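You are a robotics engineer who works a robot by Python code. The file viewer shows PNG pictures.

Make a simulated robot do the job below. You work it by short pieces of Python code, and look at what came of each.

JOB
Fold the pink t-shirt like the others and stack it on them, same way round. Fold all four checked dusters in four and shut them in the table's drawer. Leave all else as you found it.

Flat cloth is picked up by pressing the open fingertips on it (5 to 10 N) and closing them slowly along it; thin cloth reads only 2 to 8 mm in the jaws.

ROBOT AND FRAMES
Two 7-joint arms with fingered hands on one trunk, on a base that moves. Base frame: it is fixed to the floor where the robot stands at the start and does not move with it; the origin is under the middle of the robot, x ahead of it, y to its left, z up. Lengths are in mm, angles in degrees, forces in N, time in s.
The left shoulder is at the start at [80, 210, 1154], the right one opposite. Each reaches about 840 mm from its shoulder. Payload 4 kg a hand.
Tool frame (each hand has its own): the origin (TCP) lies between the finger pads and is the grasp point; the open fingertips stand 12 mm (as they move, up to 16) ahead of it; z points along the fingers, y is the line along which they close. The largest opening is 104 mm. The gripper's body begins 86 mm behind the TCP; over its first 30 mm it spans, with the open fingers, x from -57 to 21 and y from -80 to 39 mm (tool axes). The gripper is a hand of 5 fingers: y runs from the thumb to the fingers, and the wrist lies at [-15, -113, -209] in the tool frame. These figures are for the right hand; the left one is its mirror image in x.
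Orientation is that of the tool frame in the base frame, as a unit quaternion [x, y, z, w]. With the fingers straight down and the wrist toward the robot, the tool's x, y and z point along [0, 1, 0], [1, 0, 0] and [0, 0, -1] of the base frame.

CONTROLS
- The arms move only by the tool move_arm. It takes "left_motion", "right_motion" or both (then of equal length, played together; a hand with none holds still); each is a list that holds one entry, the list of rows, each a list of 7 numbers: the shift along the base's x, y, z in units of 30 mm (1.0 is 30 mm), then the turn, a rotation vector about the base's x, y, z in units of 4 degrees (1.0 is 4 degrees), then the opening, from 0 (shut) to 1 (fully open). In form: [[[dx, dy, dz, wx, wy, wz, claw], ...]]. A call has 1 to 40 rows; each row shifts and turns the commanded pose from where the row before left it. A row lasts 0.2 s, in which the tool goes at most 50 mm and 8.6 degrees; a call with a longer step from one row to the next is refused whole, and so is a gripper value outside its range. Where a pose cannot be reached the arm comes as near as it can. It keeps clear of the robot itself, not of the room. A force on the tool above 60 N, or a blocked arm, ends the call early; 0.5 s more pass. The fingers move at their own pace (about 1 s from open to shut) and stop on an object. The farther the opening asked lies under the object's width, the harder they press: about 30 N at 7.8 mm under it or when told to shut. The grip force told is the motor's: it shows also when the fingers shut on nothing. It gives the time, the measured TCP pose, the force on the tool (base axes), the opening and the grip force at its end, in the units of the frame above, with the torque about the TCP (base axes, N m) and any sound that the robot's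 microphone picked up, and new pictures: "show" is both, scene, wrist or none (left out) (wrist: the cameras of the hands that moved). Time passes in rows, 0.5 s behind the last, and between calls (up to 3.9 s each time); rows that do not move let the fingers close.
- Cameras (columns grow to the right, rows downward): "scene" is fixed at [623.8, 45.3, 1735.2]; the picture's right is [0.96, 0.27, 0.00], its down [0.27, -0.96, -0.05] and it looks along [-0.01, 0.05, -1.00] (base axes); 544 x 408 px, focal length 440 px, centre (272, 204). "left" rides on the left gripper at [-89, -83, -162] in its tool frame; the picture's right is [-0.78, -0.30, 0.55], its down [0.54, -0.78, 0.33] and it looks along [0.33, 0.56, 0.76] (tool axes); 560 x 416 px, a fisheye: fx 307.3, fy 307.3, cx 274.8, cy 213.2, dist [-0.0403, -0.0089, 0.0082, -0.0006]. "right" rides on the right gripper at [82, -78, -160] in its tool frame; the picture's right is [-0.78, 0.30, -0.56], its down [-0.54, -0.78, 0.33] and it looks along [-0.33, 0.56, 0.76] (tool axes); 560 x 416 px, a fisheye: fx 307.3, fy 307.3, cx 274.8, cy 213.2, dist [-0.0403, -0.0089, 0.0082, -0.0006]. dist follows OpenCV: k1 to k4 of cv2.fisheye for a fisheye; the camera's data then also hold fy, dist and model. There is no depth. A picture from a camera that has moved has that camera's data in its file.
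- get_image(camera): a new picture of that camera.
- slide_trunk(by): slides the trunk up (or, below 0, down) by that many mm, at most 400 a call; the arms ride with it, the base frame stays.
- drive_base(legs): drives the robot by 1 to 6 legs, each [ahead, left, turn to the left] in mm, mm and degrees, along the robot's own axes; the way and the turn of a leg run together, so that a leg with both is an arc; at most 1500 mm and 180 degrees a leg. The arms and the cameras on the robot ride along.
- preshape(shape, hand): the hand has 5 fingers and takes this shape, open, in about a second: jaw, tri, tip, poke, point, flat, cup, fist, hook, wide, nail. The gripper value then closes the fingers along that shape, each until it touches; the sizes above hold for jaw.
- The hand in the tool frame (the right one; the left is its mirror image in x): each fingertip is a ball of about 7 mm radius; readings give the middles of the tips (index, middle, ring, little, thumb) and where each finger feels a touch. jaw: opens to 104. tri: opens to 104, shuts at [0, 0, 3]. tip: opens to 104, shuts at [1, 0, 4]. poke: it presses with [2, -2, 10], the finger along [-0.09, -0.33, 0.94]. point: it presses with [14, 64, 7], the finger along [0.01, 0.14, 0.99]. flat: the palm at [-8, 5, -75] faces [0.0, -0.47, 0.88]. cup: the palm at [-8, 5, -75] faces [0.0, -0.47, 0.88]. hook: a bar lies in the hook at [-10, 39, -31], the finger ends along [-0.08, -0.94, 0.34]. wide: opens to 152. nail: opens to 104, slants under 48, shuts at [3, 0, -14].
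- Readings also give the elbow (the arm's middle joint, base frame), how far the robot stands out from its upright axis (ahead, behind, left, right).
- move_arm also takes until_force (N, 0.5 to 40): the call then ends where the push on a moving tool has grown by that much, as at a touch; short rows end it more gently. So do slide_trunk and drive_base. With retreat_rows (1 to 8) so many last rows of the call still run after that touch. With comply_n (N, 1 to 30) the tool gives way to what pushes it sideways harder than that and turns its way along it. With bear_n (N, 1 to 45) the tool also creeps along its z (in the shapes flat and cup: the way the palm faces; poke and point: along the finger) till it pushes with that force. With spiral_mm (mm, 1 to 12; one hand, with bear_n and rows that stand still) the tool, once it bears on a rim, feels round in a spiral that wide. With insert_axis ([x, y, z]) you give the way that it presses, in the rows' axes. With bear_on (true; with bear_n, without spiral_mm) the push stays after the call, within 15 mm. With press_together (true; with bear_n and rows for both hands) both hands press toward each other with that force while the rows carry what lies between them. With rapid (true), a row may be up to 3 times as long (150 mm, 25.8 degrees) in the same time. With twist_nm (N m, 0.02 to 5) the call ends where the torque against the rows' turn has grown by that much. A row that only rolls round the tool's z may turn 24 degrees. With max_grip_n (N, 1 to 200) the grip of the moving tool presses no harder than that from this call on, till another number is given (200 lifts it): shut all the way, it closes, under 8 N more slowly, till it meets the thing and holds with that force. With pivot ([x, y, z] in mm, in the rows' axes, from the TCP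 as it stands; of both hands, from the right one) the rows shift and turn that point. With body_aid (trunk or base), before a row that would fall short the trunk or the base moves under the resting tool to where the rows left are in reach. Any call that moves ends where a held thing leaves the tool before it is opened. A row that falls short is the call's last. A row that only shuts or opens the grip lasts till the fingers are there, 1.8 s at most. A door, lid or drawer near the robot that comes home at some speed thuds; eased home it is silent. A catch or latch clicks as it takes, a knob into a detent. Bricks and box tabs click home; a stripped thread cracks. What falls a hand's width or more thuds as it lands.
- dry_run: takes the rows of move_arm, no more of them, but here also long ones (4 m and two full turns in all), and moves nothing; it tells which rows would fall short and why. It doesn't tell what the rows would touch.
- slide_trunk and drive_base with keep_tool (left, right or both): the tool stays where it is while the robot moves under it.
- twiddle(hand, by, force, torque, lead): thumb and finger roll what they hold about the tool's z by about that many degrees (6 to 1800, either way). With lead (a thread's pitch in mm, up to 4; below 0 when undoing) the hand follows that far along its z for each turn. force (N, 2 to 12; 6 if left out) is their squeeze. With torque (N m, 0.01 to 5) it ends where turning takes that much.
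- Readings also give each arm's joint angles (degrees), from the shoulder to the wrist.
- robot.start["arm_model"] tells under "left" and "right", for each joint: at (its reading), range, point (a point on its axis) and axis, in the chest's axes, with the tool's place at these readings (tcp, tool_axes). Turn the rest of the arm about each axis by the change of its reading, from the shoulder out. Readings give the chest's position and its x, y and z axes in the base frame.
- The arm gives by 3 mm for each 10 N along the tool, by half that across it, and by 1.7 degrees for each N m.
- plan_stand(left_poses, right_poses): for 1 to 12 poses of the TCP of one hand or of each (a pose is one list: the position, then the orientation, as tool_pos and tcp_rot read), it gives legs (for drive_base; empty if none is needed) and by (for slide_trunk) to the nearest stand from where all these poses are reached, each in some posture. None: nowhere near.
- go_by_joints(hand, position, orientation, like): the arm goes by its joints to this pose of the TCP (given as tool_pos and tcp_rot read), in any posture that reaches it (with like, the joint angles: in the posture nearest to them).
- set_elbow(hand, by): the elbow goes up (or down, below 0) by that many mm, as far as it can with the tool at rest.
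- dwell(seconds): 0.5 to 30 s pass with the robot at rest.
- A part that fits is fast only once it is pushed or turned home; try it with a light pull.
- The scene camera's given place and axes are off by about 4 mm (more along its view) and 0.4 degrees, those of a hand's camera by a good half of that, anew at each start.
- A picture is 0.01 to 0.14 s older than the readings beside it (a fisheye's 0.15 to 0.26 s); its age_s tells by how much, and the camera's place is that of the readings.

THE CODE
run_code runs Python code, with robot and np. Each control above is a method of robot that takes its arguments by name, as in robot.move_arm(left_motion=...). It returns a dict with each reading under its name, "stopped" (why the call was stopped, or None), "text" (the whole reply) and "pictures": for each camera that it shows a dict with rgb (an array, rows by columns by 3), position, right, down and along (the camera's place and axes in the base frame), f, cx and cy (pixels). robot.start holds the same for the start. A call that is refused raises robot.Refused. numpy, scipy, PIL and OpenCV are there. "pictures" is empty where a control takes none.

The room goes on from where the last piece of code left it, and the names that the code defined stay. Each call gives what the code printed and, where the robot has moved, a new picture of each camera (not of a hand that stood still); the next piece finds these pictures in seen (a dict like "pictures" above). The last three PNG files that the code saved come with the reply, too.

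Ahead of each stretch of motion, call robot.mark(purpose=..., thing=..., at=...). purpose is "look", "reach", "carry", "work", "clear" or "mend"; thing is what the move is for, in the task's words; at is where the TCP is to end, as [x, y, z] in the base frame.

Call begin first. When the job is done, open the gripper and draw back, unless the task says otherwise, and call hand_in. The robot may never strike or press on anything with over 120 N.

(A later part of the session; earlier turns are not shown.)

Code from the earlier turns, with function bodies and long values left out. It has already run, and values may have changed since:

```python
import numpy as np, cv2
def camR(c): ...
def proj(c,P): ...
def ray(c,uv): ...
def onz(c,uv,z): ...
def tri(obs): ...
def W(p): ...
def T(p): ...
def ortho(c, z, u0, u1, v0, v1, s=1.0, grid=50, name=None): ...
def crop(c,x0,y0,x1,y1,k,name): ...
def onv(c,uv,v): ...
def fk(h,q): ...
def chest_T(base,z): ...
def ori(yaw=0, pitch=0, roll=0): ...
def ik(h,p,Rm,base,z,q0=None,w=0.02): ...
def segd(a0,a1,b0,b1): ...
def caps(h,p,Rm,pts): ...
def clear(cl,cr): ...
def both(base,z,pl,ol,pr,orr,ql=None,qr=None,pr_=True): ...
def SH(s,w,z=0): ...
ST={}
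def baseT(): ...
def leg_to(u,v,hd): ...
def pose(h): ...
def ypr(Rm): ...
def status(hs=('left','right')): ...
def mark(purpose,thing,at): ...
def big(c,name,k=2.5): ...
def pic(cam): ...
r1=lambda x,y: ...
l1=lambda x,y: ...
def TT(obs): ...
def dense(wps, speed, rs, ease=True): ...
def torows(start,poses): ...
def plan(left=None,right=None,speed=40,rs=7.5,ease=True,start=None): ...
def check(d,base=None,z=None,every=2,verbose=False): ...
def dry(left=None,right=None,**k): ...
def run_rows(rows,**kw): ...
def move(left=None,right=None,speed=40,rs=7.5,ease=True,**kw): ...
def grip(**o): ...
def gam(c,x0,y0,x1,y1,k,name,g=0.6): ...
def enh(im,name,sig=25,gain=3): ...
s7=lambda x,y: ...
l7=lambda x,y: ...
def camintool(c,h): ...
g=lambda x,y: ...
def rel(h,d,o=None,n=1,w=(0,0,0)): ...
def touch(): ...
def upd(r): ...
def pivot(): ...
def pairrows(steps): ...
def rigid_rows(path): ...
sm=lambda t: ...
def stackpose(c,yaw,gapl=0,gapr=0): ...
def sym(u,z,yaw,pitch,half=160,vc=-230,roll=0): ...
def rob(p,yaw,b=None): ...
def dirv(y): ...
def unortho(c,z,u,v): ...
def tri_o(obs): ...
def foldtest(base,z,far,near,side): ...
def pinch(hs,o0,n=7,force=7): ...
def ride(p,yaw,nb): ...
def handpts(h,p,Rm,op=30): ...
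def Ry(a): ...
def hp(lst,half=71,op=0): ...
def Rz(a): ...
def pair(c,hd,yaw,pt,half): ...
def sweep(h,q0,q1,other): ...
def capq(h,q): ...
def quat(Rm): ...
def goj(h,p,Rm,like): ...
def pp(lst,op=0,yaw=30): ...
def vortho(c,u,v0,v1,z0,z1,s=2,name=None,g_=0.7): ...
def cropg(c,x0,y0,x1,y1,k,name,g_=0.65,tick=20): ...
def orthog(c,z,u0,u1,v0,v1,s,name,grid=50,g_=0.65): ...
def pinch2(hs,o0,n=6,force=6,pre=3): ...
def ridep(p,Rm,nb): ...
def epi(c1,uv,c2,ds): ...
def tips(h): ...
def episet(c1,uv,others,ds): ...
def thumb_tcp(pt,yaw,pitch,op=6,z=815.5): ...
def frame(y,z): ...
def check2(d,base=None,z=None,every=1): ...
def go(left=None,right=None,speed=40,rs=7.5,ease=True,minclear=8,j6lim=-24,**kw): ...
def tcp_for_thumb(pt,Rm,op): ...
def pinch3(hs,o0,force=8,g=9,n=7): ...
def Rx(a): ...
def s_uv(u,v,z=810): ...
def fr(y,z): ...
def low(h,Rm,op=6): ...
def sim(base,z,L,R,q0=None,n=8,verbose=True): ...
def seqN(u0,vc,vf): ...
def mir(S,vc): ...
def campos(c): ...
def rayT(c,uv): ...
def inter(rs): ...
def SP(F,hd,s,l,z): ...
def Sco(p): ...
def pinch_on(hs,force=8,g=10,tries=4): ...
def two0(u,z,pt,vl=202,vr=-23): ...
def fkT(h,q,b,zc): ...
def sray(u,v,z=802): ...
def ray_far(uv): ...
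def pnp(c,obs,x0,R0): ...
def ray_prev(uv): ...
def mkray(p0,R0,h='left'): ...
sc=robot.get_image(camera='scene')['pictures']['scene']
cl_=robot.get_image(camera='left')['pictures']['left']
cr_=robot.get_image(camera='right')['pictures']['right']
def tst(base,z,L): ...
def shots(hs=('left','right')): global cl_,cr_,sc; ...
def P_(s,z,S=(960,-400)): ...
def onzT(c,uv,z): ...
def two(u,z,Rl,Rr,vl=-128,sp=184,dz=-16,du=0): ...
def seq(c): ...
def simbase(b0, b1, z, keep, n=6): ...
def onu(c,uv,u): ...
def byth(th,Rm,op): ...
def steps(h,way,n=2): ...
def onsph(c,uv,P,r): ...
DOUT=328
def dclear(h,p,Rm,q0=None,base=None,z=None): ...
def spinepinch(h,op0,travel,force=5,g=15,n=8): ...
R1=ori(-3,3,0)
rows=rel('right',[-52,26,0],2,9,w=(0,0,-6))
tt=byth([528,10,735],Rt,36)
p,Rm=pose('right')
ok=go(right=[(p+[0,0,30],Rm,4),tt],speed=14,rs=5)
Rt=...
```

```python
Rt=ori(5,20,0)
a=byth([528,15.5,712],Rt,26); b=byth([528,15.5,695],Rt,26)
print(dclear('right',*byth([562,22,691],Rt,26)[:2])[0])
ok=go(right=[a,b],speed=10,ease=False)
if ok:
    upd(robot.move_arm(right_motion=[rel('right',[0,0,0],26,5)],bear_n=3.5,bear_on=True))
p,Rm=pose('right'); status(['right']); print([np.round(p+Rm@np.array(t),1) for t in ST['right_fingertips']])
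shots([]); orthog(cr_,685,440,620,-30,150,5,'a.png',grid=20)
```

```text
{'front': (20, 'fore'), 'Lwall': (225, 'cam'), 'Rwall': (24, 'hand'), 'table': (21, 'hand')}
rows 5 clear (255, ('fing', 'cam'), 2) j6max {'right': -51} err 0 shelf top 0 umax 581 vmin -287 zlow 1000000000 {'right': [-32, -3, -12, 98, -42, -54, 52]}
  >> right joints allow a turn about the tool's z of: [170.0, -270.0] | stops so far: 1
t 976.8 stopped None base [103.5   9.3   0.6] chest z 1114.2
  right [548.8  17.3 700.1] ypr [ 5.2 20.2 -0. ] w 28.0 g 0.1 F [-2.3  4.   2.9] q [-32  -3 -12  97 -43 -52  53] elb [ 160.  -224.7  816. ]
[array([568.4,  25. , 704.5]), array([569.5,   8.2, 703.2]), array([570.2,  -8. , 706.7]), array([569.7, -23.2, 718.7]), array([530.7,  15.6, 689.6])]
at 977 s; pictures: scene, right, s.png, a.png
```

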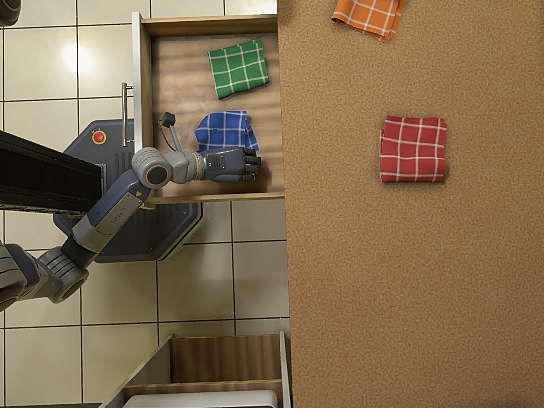

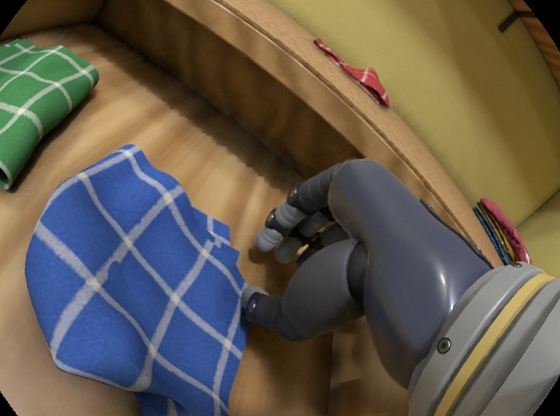

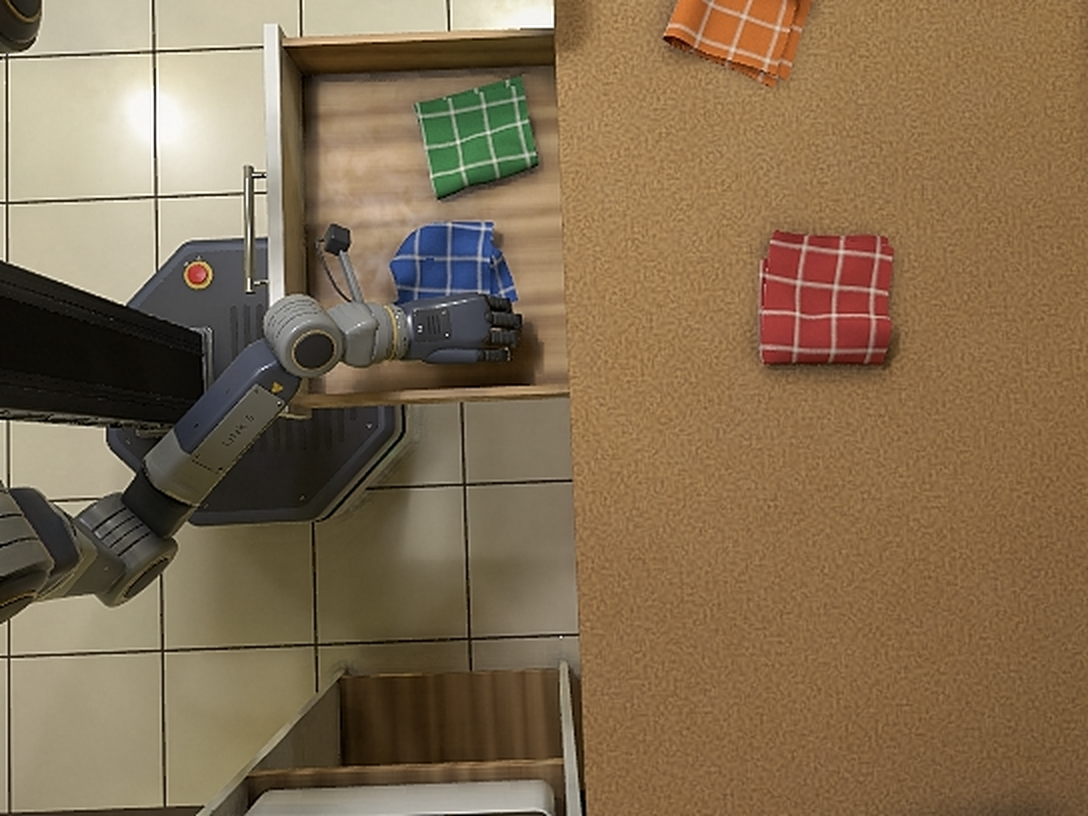

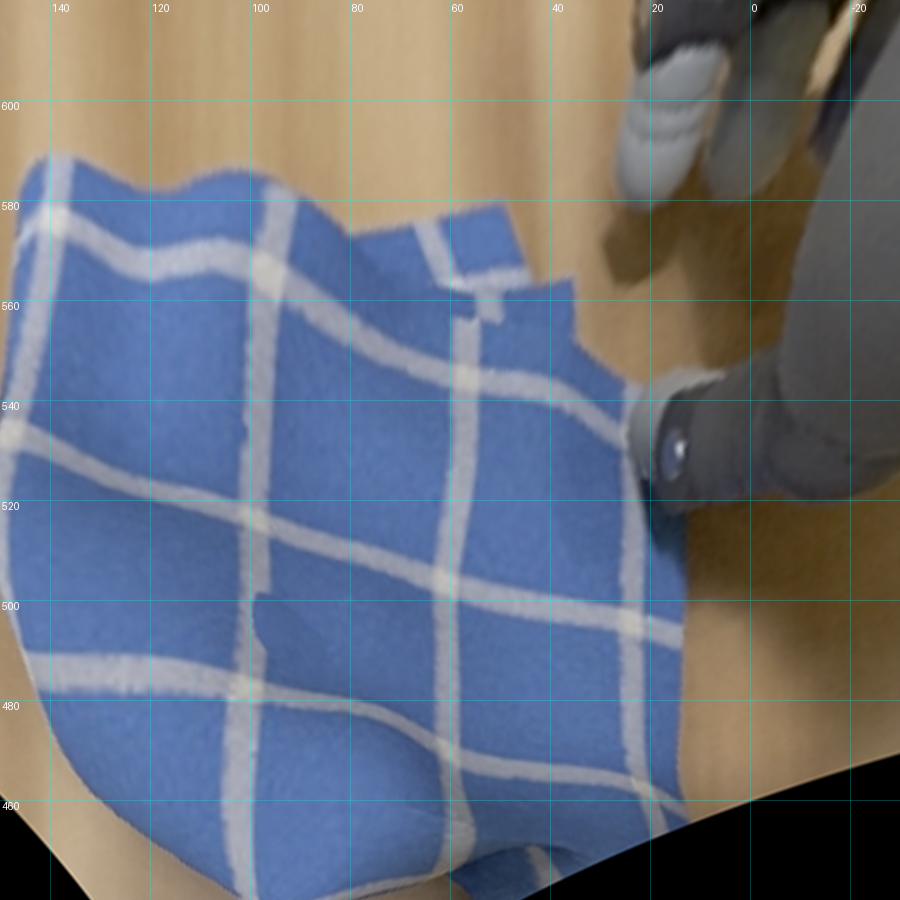

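```python
upd(robot.move_arm(right_motion=[rel('right',[31,8,0],26,9)+rel('right',[0,0,0],26,1)],bear_n=3.5,bear_on=True))
p,Rm=pose('right'); status(['right']); print([np.round(p+Rm@np.array(t),1) for t in ST['right_fingertips']])
shots([]); orthog(cr_,685,440,620,-20,160,5,'a.png',grid=20); cropg(sc,180,95,275,185,9,'c.png',g_=0.6)
```

```text
t 979.2 stopped None base [103.5   9.3   0.6] chest z 1114.2
  right [579.   25.  700.7] ypr [ 5.3 20.1  0. ] w 26.5 g 0.0 F [-0.6  4.3  2.5] q [-31   2 -11  93 -40 -52  50] elb [ 182.9 -208.9  814. ]
[array([598.6,  32.8, 705. ]), array([599.7,  16. , 703.8]), array([600.5,  -0.2, 707.3]), array([600. , -15.4, 719.2]), array([560.9,  23.3, 690.2])]
at 979 s; pictures: scene, right, s.png, a.png, c.png
```

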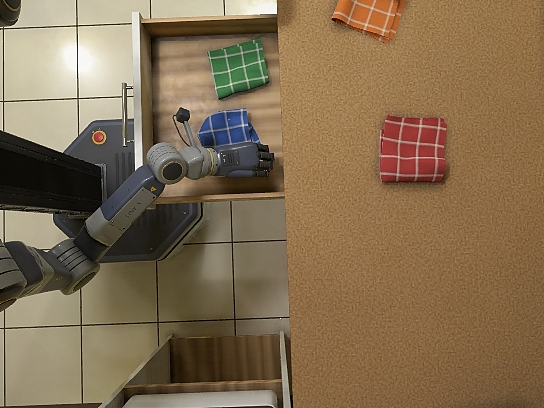

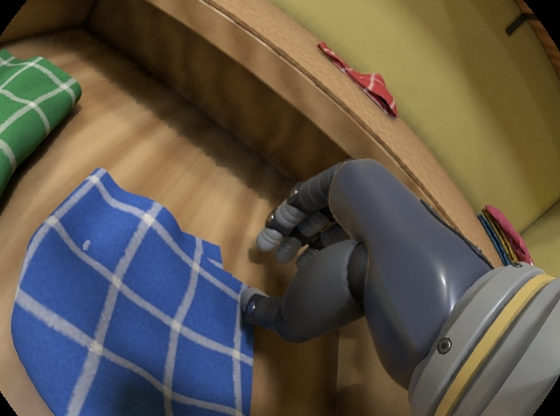

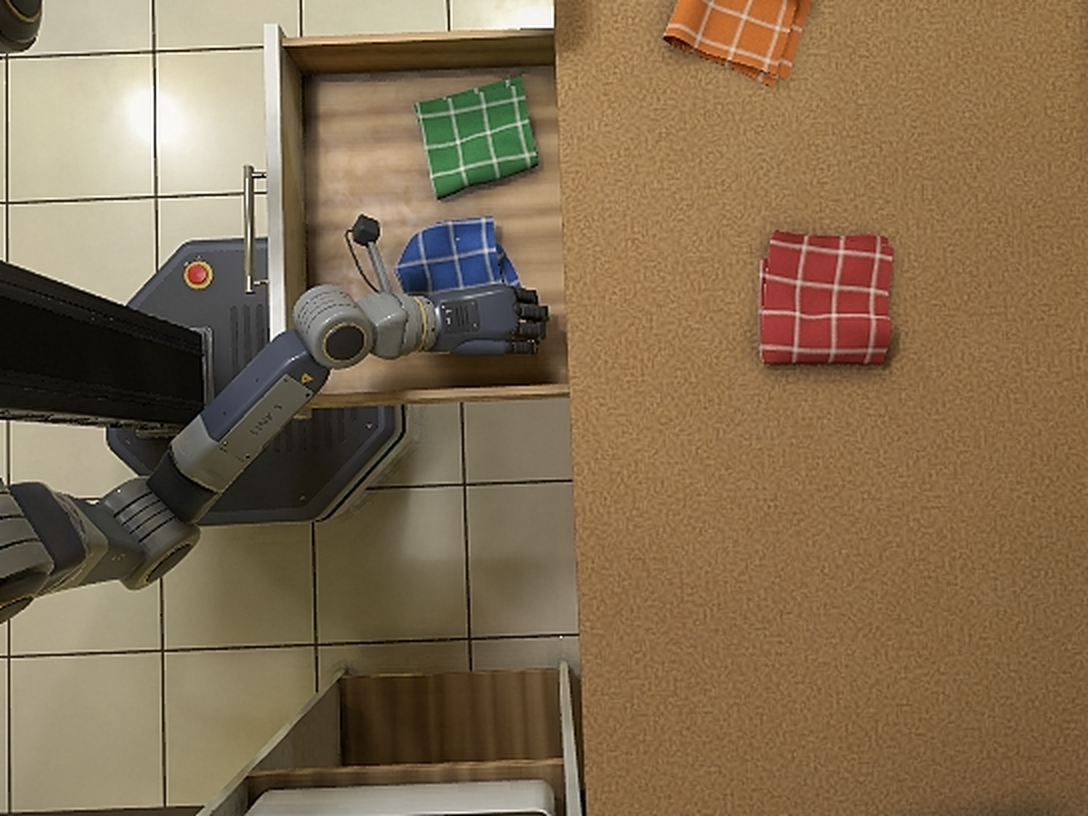

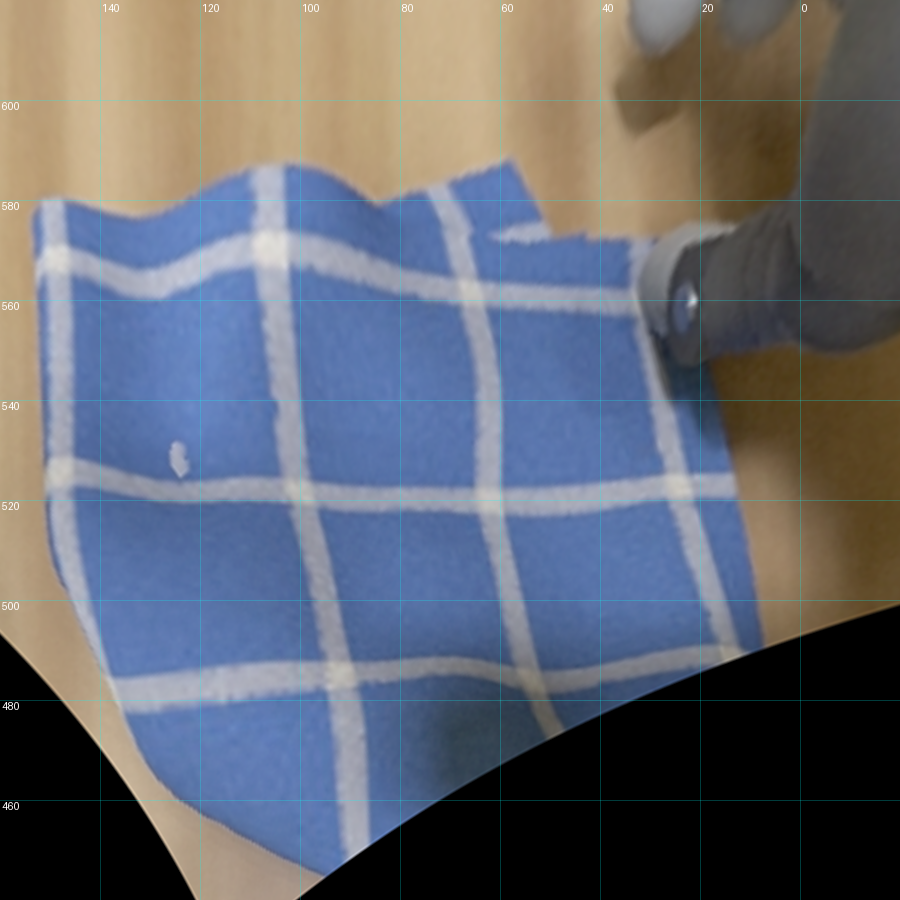

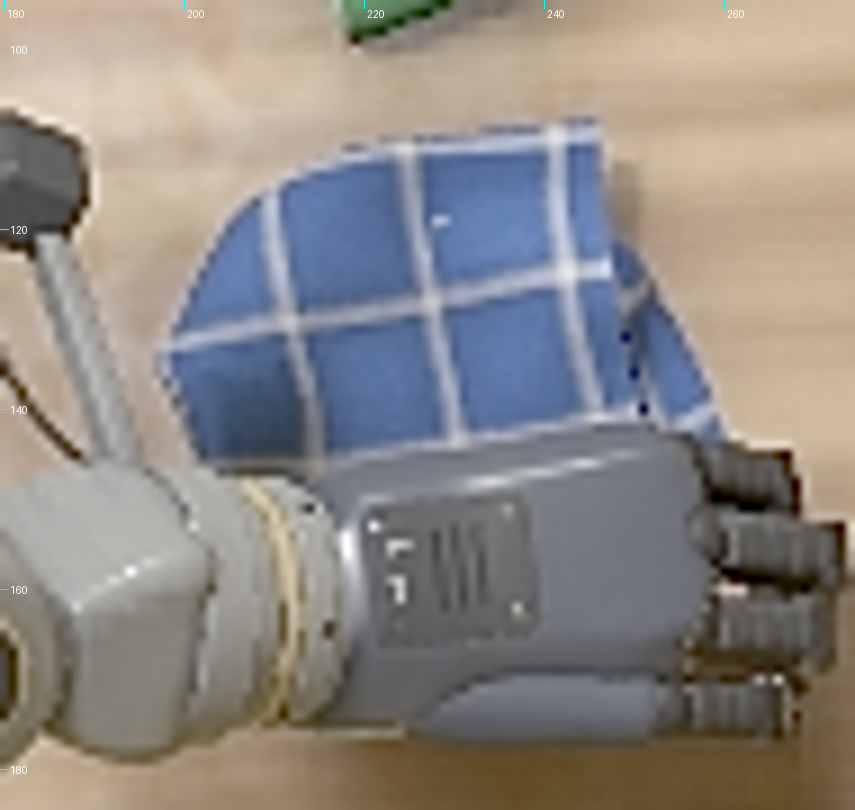

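```python
print(dclear('right',pose('right')[0]+[8,14,0],Rt)[0])
upd(robot.move_arm(right_motion=[rel('right',[8,14,0],26,5)+rel('right',[0,0,0],26,1)],bear_n=3.5,bear_on=True))
p,Rm=pose('right'); status(['right'])
shots([]); orthog(cr_,685,440,620,-10,170,5,'a.png',grid=20); cropg(sc,180,90,275,185,9,'c.png',g_=0.6); cropg(cl_,425,130,545,260,7,'b.png',g_=0.6)
```

```text
{'front': (17, 'fore'), 'Lwall': (210, 'cam'), 'Rwall': (30, 'fore'), 'table': (15, 'hand')}
t 980.7 stopped None base [103.5   9.3   0.6] chest z 1114.2
  right [587.5  39.7 700.7] ypr [ 5.3 20.  -0. ] w 26.5 g 0.0 F [-0.9  3.8  2. ] q [-32   5 -12  90 -40 -53  52] elb [ 197.3 -199.9  814. ]
at 981 s; pictures: scene, right, a.png, c.png, b.png
```

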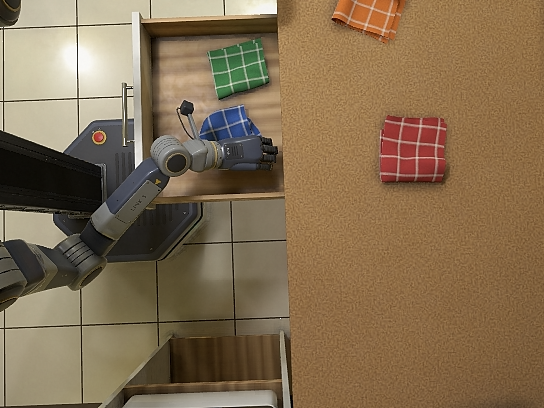

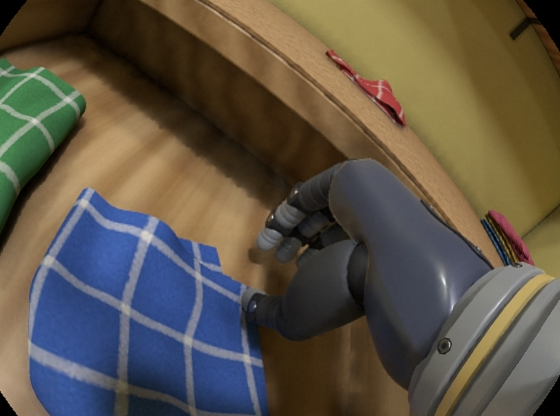

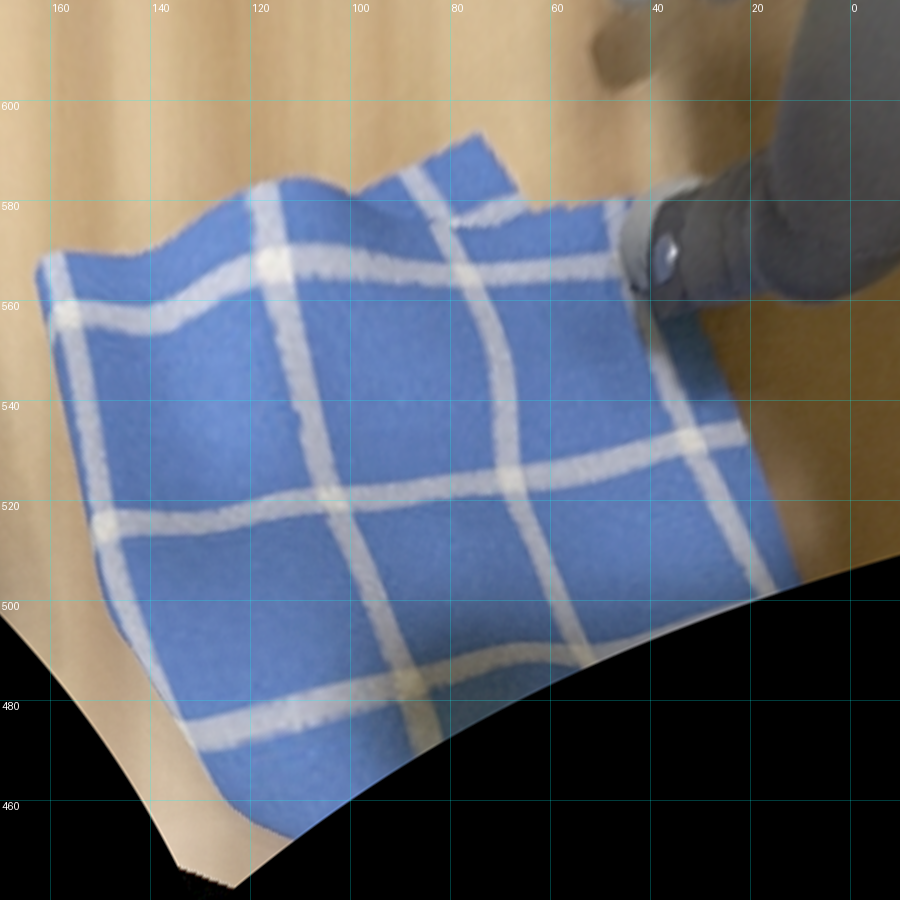

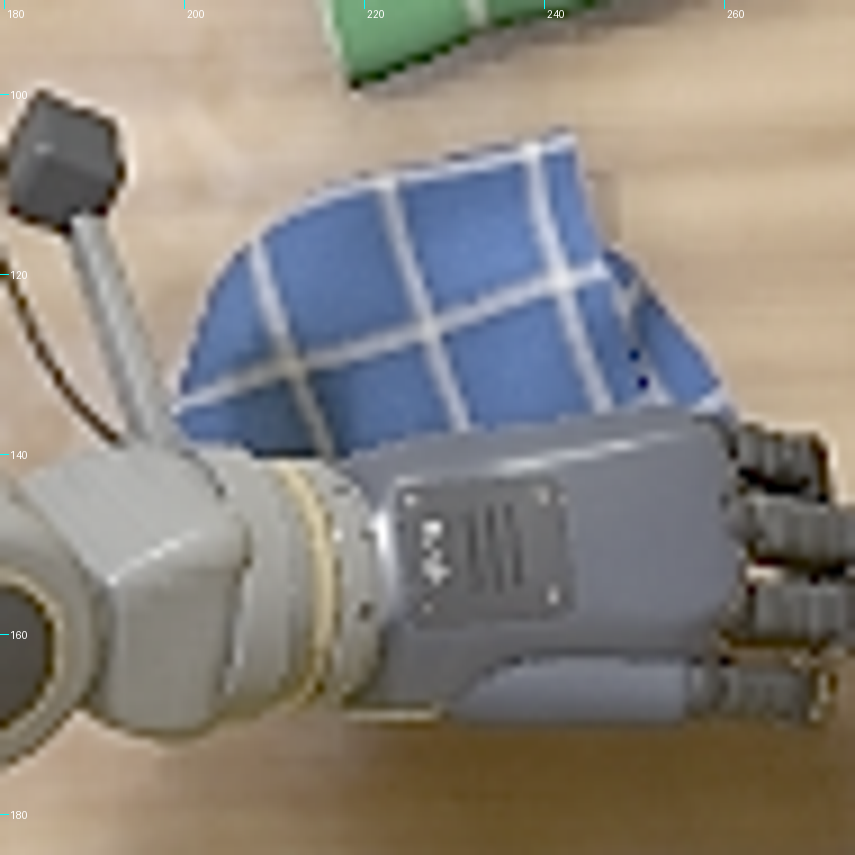

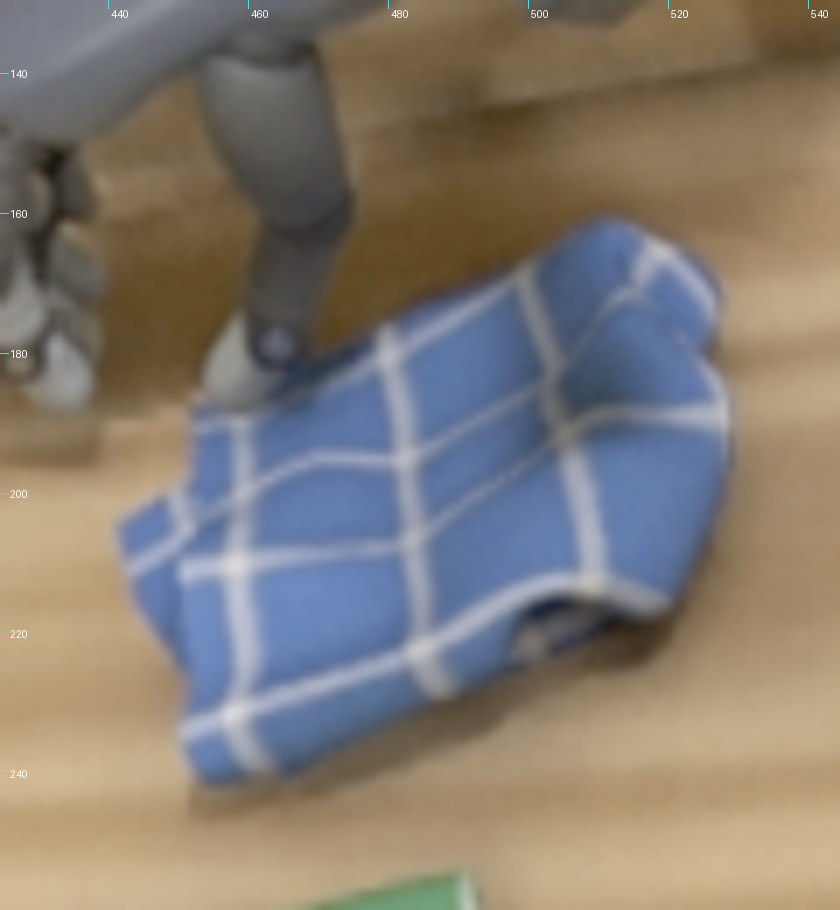

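```python
mark('work','blue duster: slide to the back',[570,18,697])
p,Rm=pose('right'); R1=ori(14,6,0)
print(dclear('right',[572,18,696],ori(-2,6,0))[0])
ok=go(right=[(p+[-5,0,22],Rm,24),([530,50,728],ori(12,10,0),8),([512,52,718],R1,3),([512,52,701],R1,2)],speed=14,rs=5)
if ok:
    rows=rel('right',[0,0,0],2,3)+rel('right',[60,-33,0],2,11,w=(0,0,-16))
    upd(robot.move_arm(right_motion=[rows],bear_n=3.5))
status(['right']); p,Rm=pose('right')
mark('clear','blue duster',[545,-60,900])
ok=ok and go(right=[(p+[-3,0,35],Rm,6),([550,-10,830],ori(10,8,0),20),([545,-70,900],ori(35,8,0),30)],speed=24)
status(); shots(['left']); orthog(sc,690,320,680,-80,350,2.5,'a.png',grid=50)
```

```text
{'front': (30, 'fore'), 'Lwall': (224, 'cam'), 'Rwall': (20, 'hand'), 'table': (17, 'hand')}
rows 10 clear (218, ('fing', 'cam'), 1) j6max {'right': -54} err 0 shelf top 0 umax 622 vmin -266 zlow 1000000000 {'right': [-33, 4, -13, 99, -23, -66, 35]}
  >> right joints allow a turn about the tool's z of: [170.0, -230.0] | stops so far: 1
t 986.4 stopped None base [103.5   9.3   0.6] chest z 1114.2
  right [572.2  19.3 695.7] ypr [-2.   6.1 -0. ] w 0.0 g 15.1 F [-2.8  4.5  0.2] q [-31  10 -10  91 -28 -70  46] elb [ 219.3 -187.   816. ]
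rows 11 clear (206, ('fing', 'cam'), 1) j6max {'right': -72} err 0 shelf top 0 umax 619 vmin -262 zlow 1000000000 {'right': [-9, 24, 2, 121, 19, -103, -16]}
  >> right joints allow a turn about the tool's z of: [230.0, -210.0] | stops so far: 1
t 989.1 stopped None base [103.5   9.3   0.6] chest z 1114.1
  left [564.8 340.1 899.9] ypr [-47.4  30.1  -0.4] w 49.1 g 0.0 F [ 2.2 -2.2 -0.2] q [-88 -55 107  92 112 -69 -62] elb [153.  460.3 938. ]
  right [545.1 -70.6 898.3] ypr [35.2  8.1 -0.2] w 30.2 g 0.1 F [-0.7  4.9 -1.4] q [ -10   23    2  123   18 -103  -16] elb [ 285.7 -183.1  830. ]
at 989 s; pictures: scene, right, s.png, l.png, a.png
```

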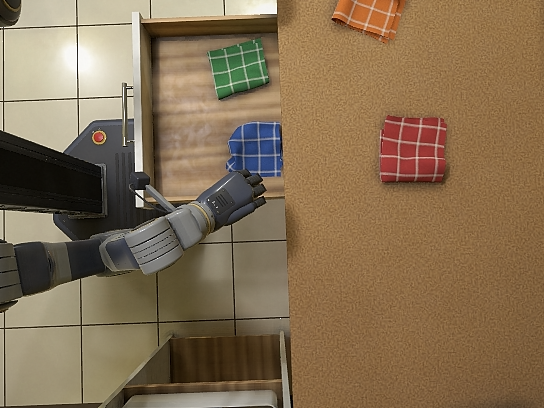

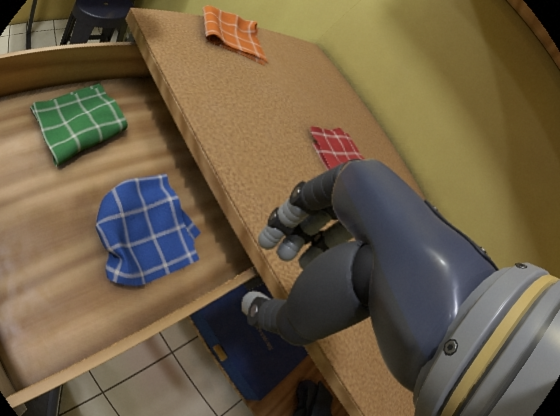

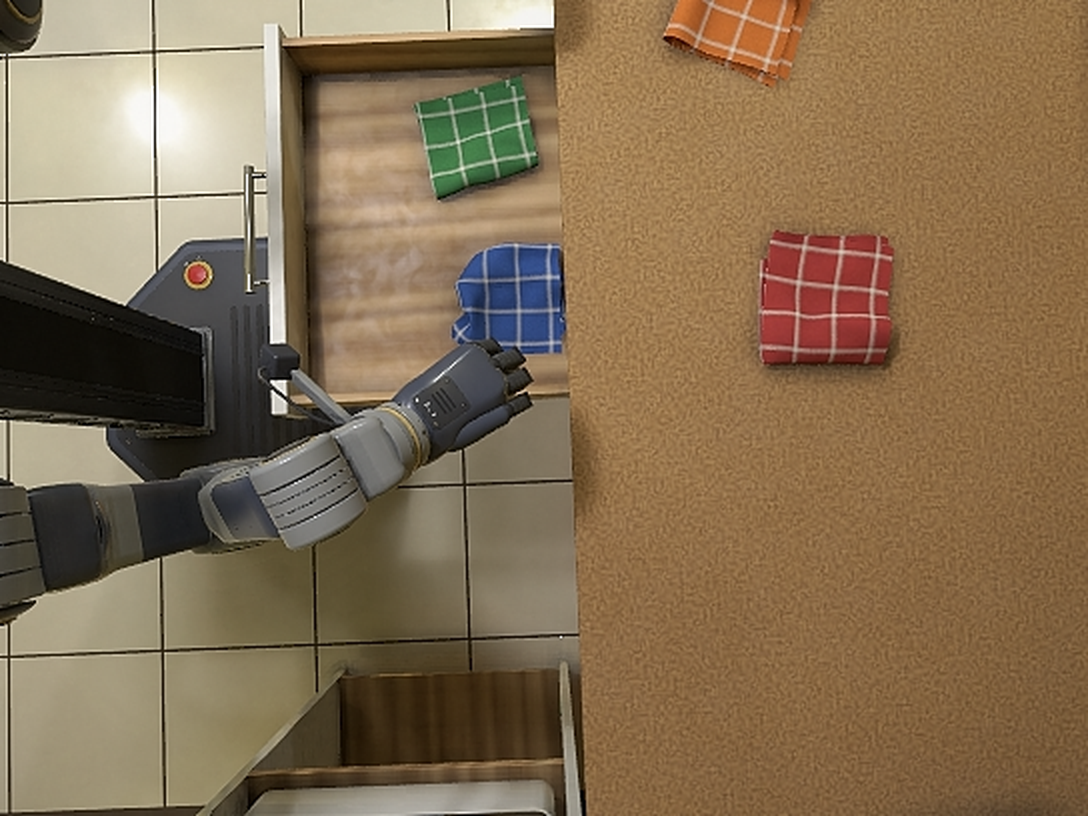

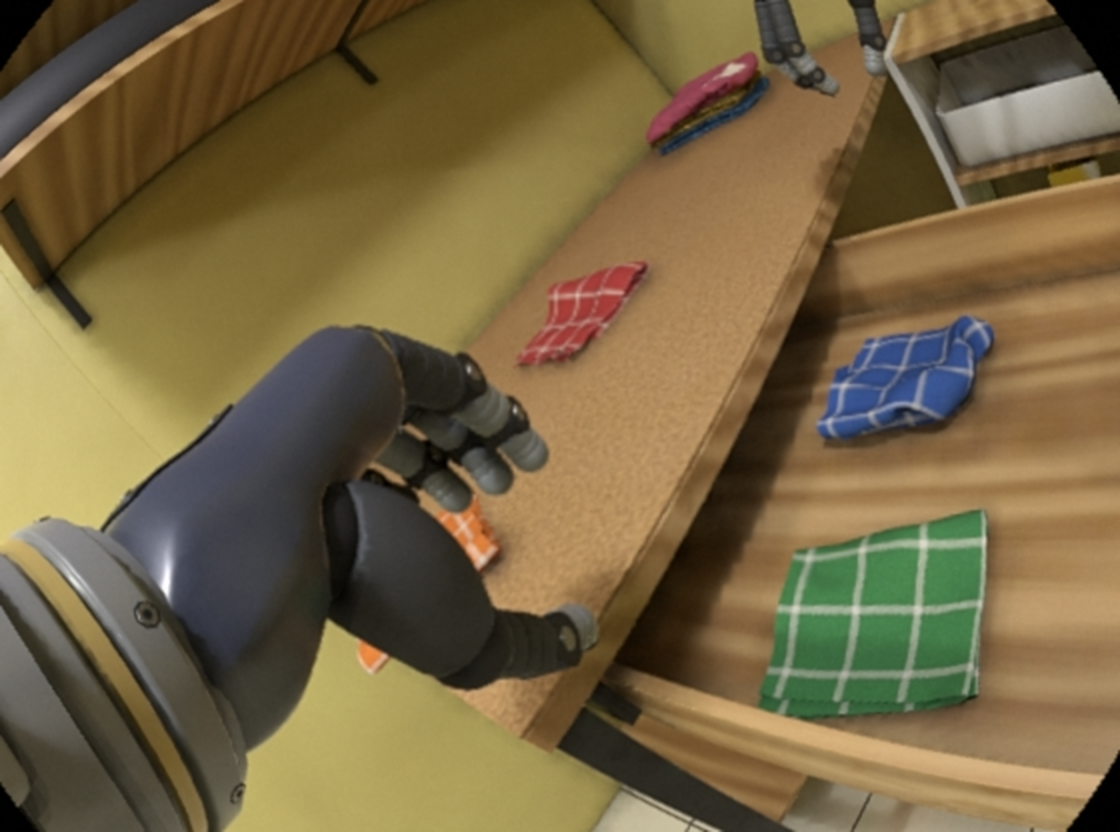

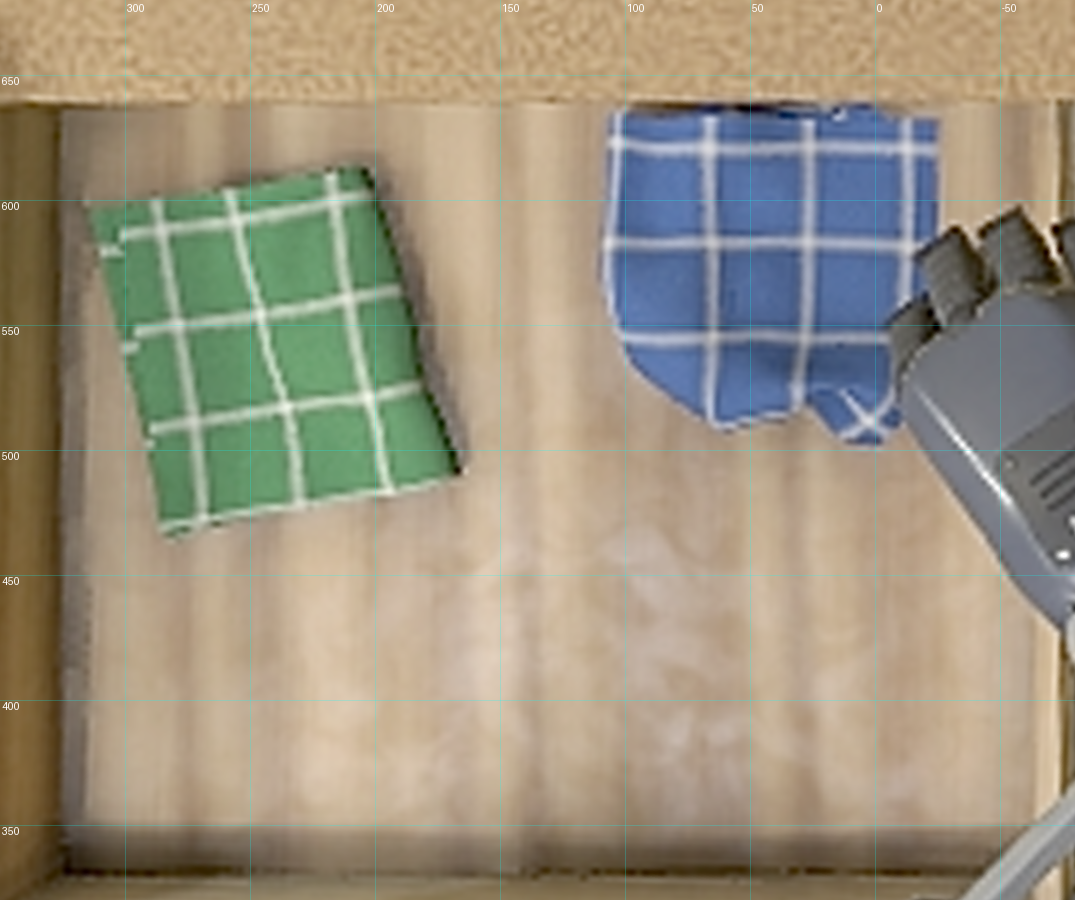

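```python
Ro=ori(-25,6,0)
mark('reach','orange duster: spine',[790,358,812])
ok=go(left=[([680,360,900],ori(-35,18,0),42),([768,368,875],Ro,38)],speed=34)
status(['left']); shots(['left'])
orthog(cl_,808,720,960,220,460,4,'a.png',grid=20)
```

```text
rows 8 clear (287, ('up', 'cam'), 0) j6max {'left': -46} err 86 shelf top 0 umax 823 vmin 0 zlow 891 {'left': [-107, -66, 101, 81, 83, -46, -26]}
NOT RUN left hand would fall short: row 4, 5, 6, 7, 8 (row 4: joint 1, 2 at its end (1 is at the shoulder); short by 3.0 mm and 0.0 degrees; another posture of the arm reaches the last pose; with body_aid the robot looks for a place from which the rows are in reach)
left fingertips at the last pose, as now bent (base frame): [[650.0, 575.0, 874.0], [652.0, 592.0, 874.0], [654.0, 609.0, 877.0], [658.0, 623
t 989.1 stopped None base [103.5   9.3   0.6] chest z 1114.1
  left [564.8 340.1 899.9] ypr [-47.4  30.1  -0.4] w 49.1 g 0.0 F [ 2.2 -2.2 -0.2] q [-88 -55 107  92 112 -69 -62] elb [153.  460.3 938. ]
at 989 s; pictures: scene, s.png, l.png, a.png
```

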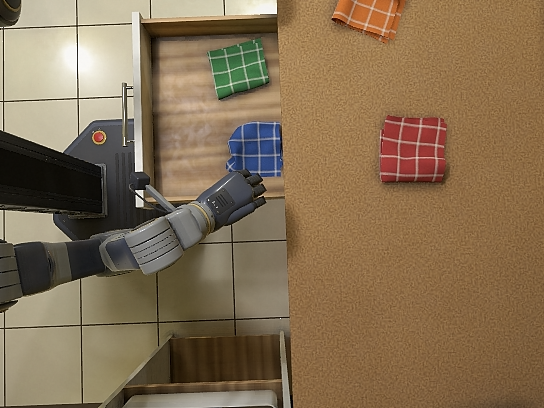

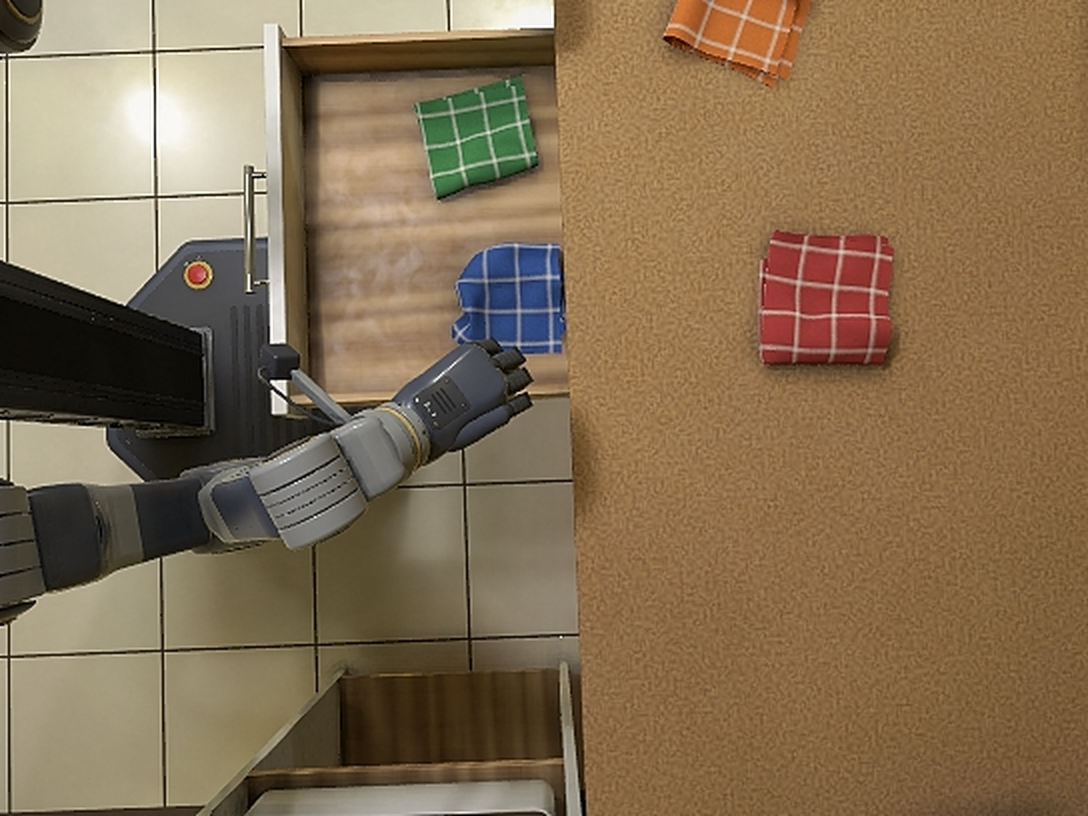

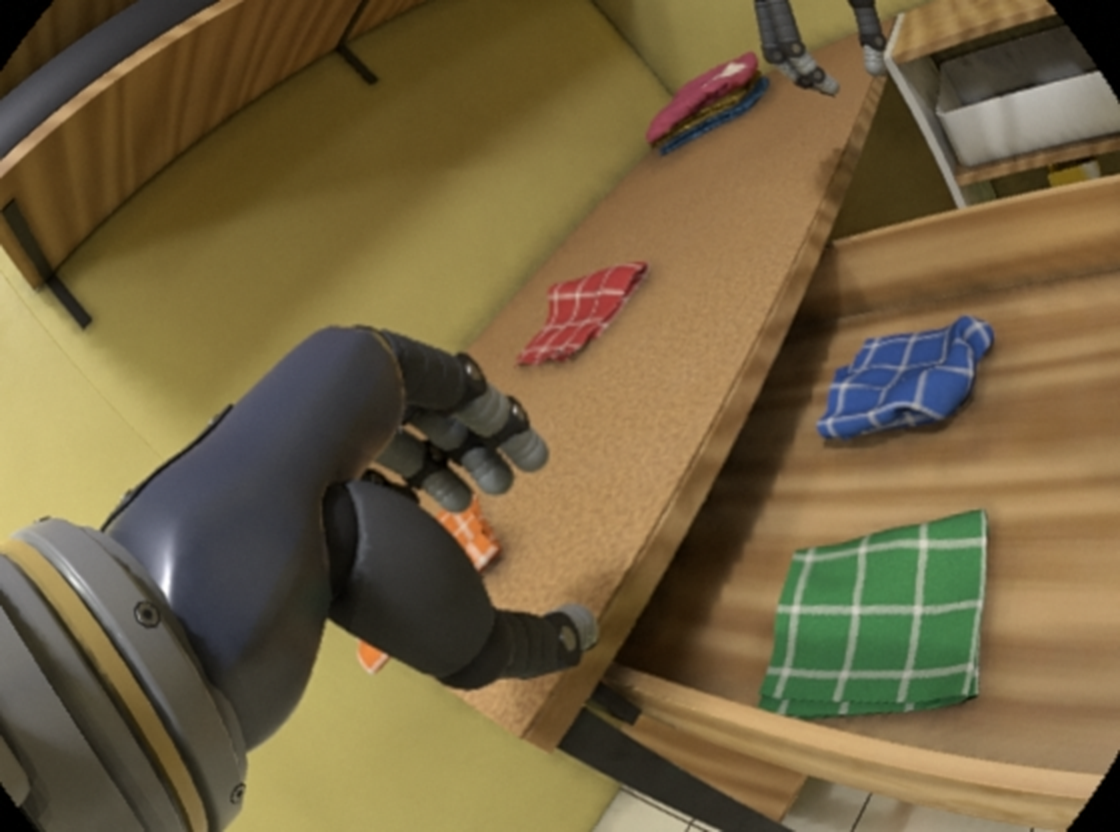

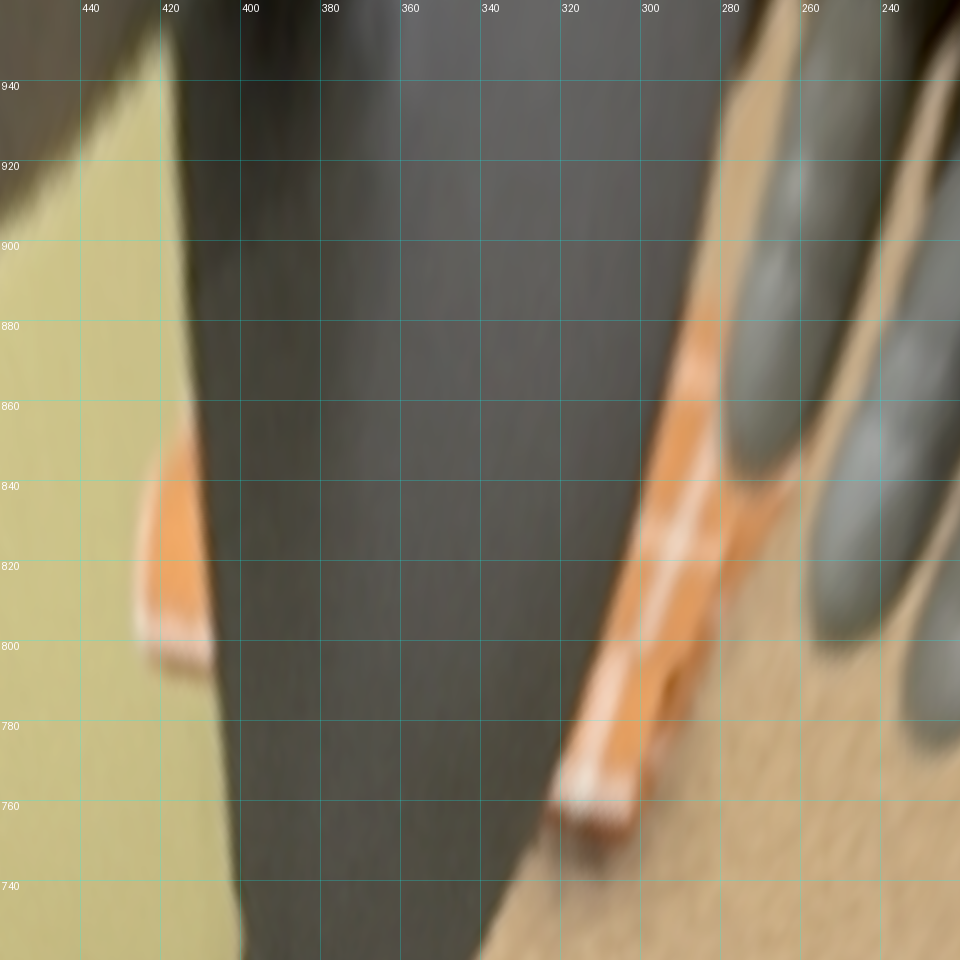

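```python
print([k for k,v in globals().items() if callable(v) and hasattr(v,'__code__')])
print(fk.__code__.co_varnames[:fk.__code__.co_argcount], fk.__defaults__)
B=baseT(); z=ST['chest position'][2]
for tgt in ([700,370,905],[768,368,885]):
  for q0 in ([20,50,0,80,20,-100,0],[50,55,-40,80,30,-90,0]):
    q=np.array(q0,float)
    for i in range(5): q,e1,e2,pts=ik('left',np.array(tgt,float),Ro,B,z,q)
    print(tgt,np.round(q),e1)
print(fk('left',q,B,z) if fk.__code__.co_argcount>=4 else fk('left',q))
```

```text
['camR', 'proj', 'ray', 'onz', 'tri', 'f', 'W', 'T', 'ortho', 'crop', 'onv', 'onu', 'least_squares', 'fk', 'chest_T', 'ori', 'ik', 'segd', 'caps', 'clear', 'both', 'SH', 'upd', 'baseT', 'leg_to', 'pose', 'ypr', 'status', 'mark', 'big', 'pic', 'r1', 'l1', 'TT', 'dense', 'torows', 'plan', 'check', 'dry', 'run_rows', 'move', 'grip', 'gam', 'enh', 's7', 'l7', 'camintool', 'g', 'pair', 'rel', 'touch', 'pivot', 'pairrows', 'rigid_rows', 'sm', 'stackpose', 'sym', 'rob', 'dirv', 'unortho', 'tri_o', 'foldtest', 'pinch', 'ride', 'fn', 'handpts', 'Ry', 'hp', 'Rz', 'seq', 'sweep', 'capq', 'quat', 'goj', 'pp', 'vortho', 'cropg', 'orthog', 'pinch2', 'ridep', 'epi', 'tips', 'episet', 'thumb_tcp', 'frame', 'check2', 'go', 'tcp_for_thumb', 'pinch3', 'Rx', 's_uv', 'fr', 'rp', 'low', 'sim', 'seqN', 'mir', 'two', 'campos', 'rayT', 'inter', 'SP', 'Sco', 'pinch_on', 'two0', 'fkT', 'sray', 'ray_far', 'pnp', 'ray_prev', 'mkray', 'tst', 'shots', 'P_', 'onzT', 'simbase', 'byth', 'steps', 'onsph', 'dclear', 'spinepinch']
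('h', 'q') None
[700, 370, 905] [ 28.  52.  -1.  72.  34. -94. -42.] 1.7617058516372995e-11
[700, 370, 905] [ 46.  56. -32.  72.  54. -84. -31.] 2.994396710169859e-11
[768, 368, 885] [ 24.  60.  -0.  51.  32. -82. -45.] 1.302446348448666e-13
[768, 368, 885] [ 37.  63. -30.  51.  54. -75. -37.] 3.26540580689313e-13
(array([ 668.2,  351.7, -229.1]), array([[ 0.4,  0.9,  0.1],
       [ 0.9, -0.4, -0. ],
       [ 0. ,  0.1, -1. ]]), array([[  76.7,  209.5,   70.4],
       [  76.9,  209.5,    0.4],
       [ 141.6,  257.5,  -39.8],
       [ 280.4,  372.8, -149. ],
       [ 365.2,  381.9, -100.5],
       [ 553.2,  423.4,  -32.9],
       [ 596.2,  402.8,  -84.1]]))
at 989 s; pictures: none, as the robot has not moved
```

```python
def jpath(h,qa,qb,n=10):
    B=baseT(); z=ST['chest position'][2]; Rb_=Rz(B[2]); o=np.array([B[0],B[1],z])
    for t in np.linspace(0,1,n+1):
        q=np.array(qa)*(1-t)+np.array(qb)*t
        p,Rm,pts=fk(h,q); p=Rb_@p+o; Rm=Rb_@Rm; pts=(Rb_@pts.T).T+o
        cp=caps(h,p,Rm,pts); u0=641-DOUT
        boxes={'drawer':([u0,-86,668],[700,360,768]),'table':([636,-880,770],[1237,400,830])}
        out={}
        for nm,(lo,hi) in boxes.items():
            best=(1e9,None)
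            for k,(a,b,r_) in cp.items():
                X=np.array(a)[None]+np.linspace(0,1,25)[:,None]*(np.array(b)-np.array(a))[None]
                d=np.linalg.norm(np.maximum(0,np.maximum(np.array(lo)-X,X-np.array(hi))),axis=1).min()-r_
                if d<best[0]: best=(round(d),k)
            out[nm]=best
        print(round(t,1),np.round(p),np.round(pts[3]),out)
q=np.array([35,50,-15,80,30,-95,-30.])
tgt=np.array([690,370,925.])
for i in range(5): q,e1,e2,pts=ik('left',tgt,ori(-25,12,0),B,z,q)
print(np.round(q)); jpath('left',ST['left_joint angles'],q)
```

```text
[ 36.  50.  -8.  78.  44. -92. -38.]
0.0 [558. 341. 902.] [147. 461. 939.] {'drawer': (106, 'fing'), 'table': (74, 'fing')}
0.1 [507. 336. 805.] [104. 417. 900.] {'drawer': (7, 'fing'), 'table': (82, 'hand')}
0.2 [468. 293. 738.] [ 82. 361. 867.] {'drawer': (-28, 'hand'), 'table': (111, 'hand')}
0.3 [457. 232. 705.] [ 84. 304. 842.] {'drawer': (-48, 'wrist'), 'table': (122, 'hand')}
0.4 [474. 172. 703.] [107. 253. 824.] {'drawer': (-48, 'wrist'), 'table': (105, 'hand')}
0.5 [514. 132. 725.] [149. 217. 815.] {'drawer': (-46, 'wrist'), 'table': (62, 'hand')}
0.6 [565. 120. 761.] [202. 202. 815.] {'drawer': (-28, 'fing'), 'table': (11, 'hand')}
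0.7 [617. 139. 803.] [257. 210. 825.] {'drawer': (3, 'fing'), 'table': (-31, 'hand')}
0.8 [660. 190. 845.] [306. 240. 843.] {'drawer': (14, 'up'), 'table': (-16, 'fing')}
0.9 [687. 268. 885.] [340. 290. 871.] {'drawer': (41, 'up'), 'table': (26, 'fing')}
1.0 [690. 370. 925.] [353. 351. 908.] {'drawer': (78, 'up'), 'table': (67, 'fing')}
at 989 s; pictures: none, as the robot has not moved
```

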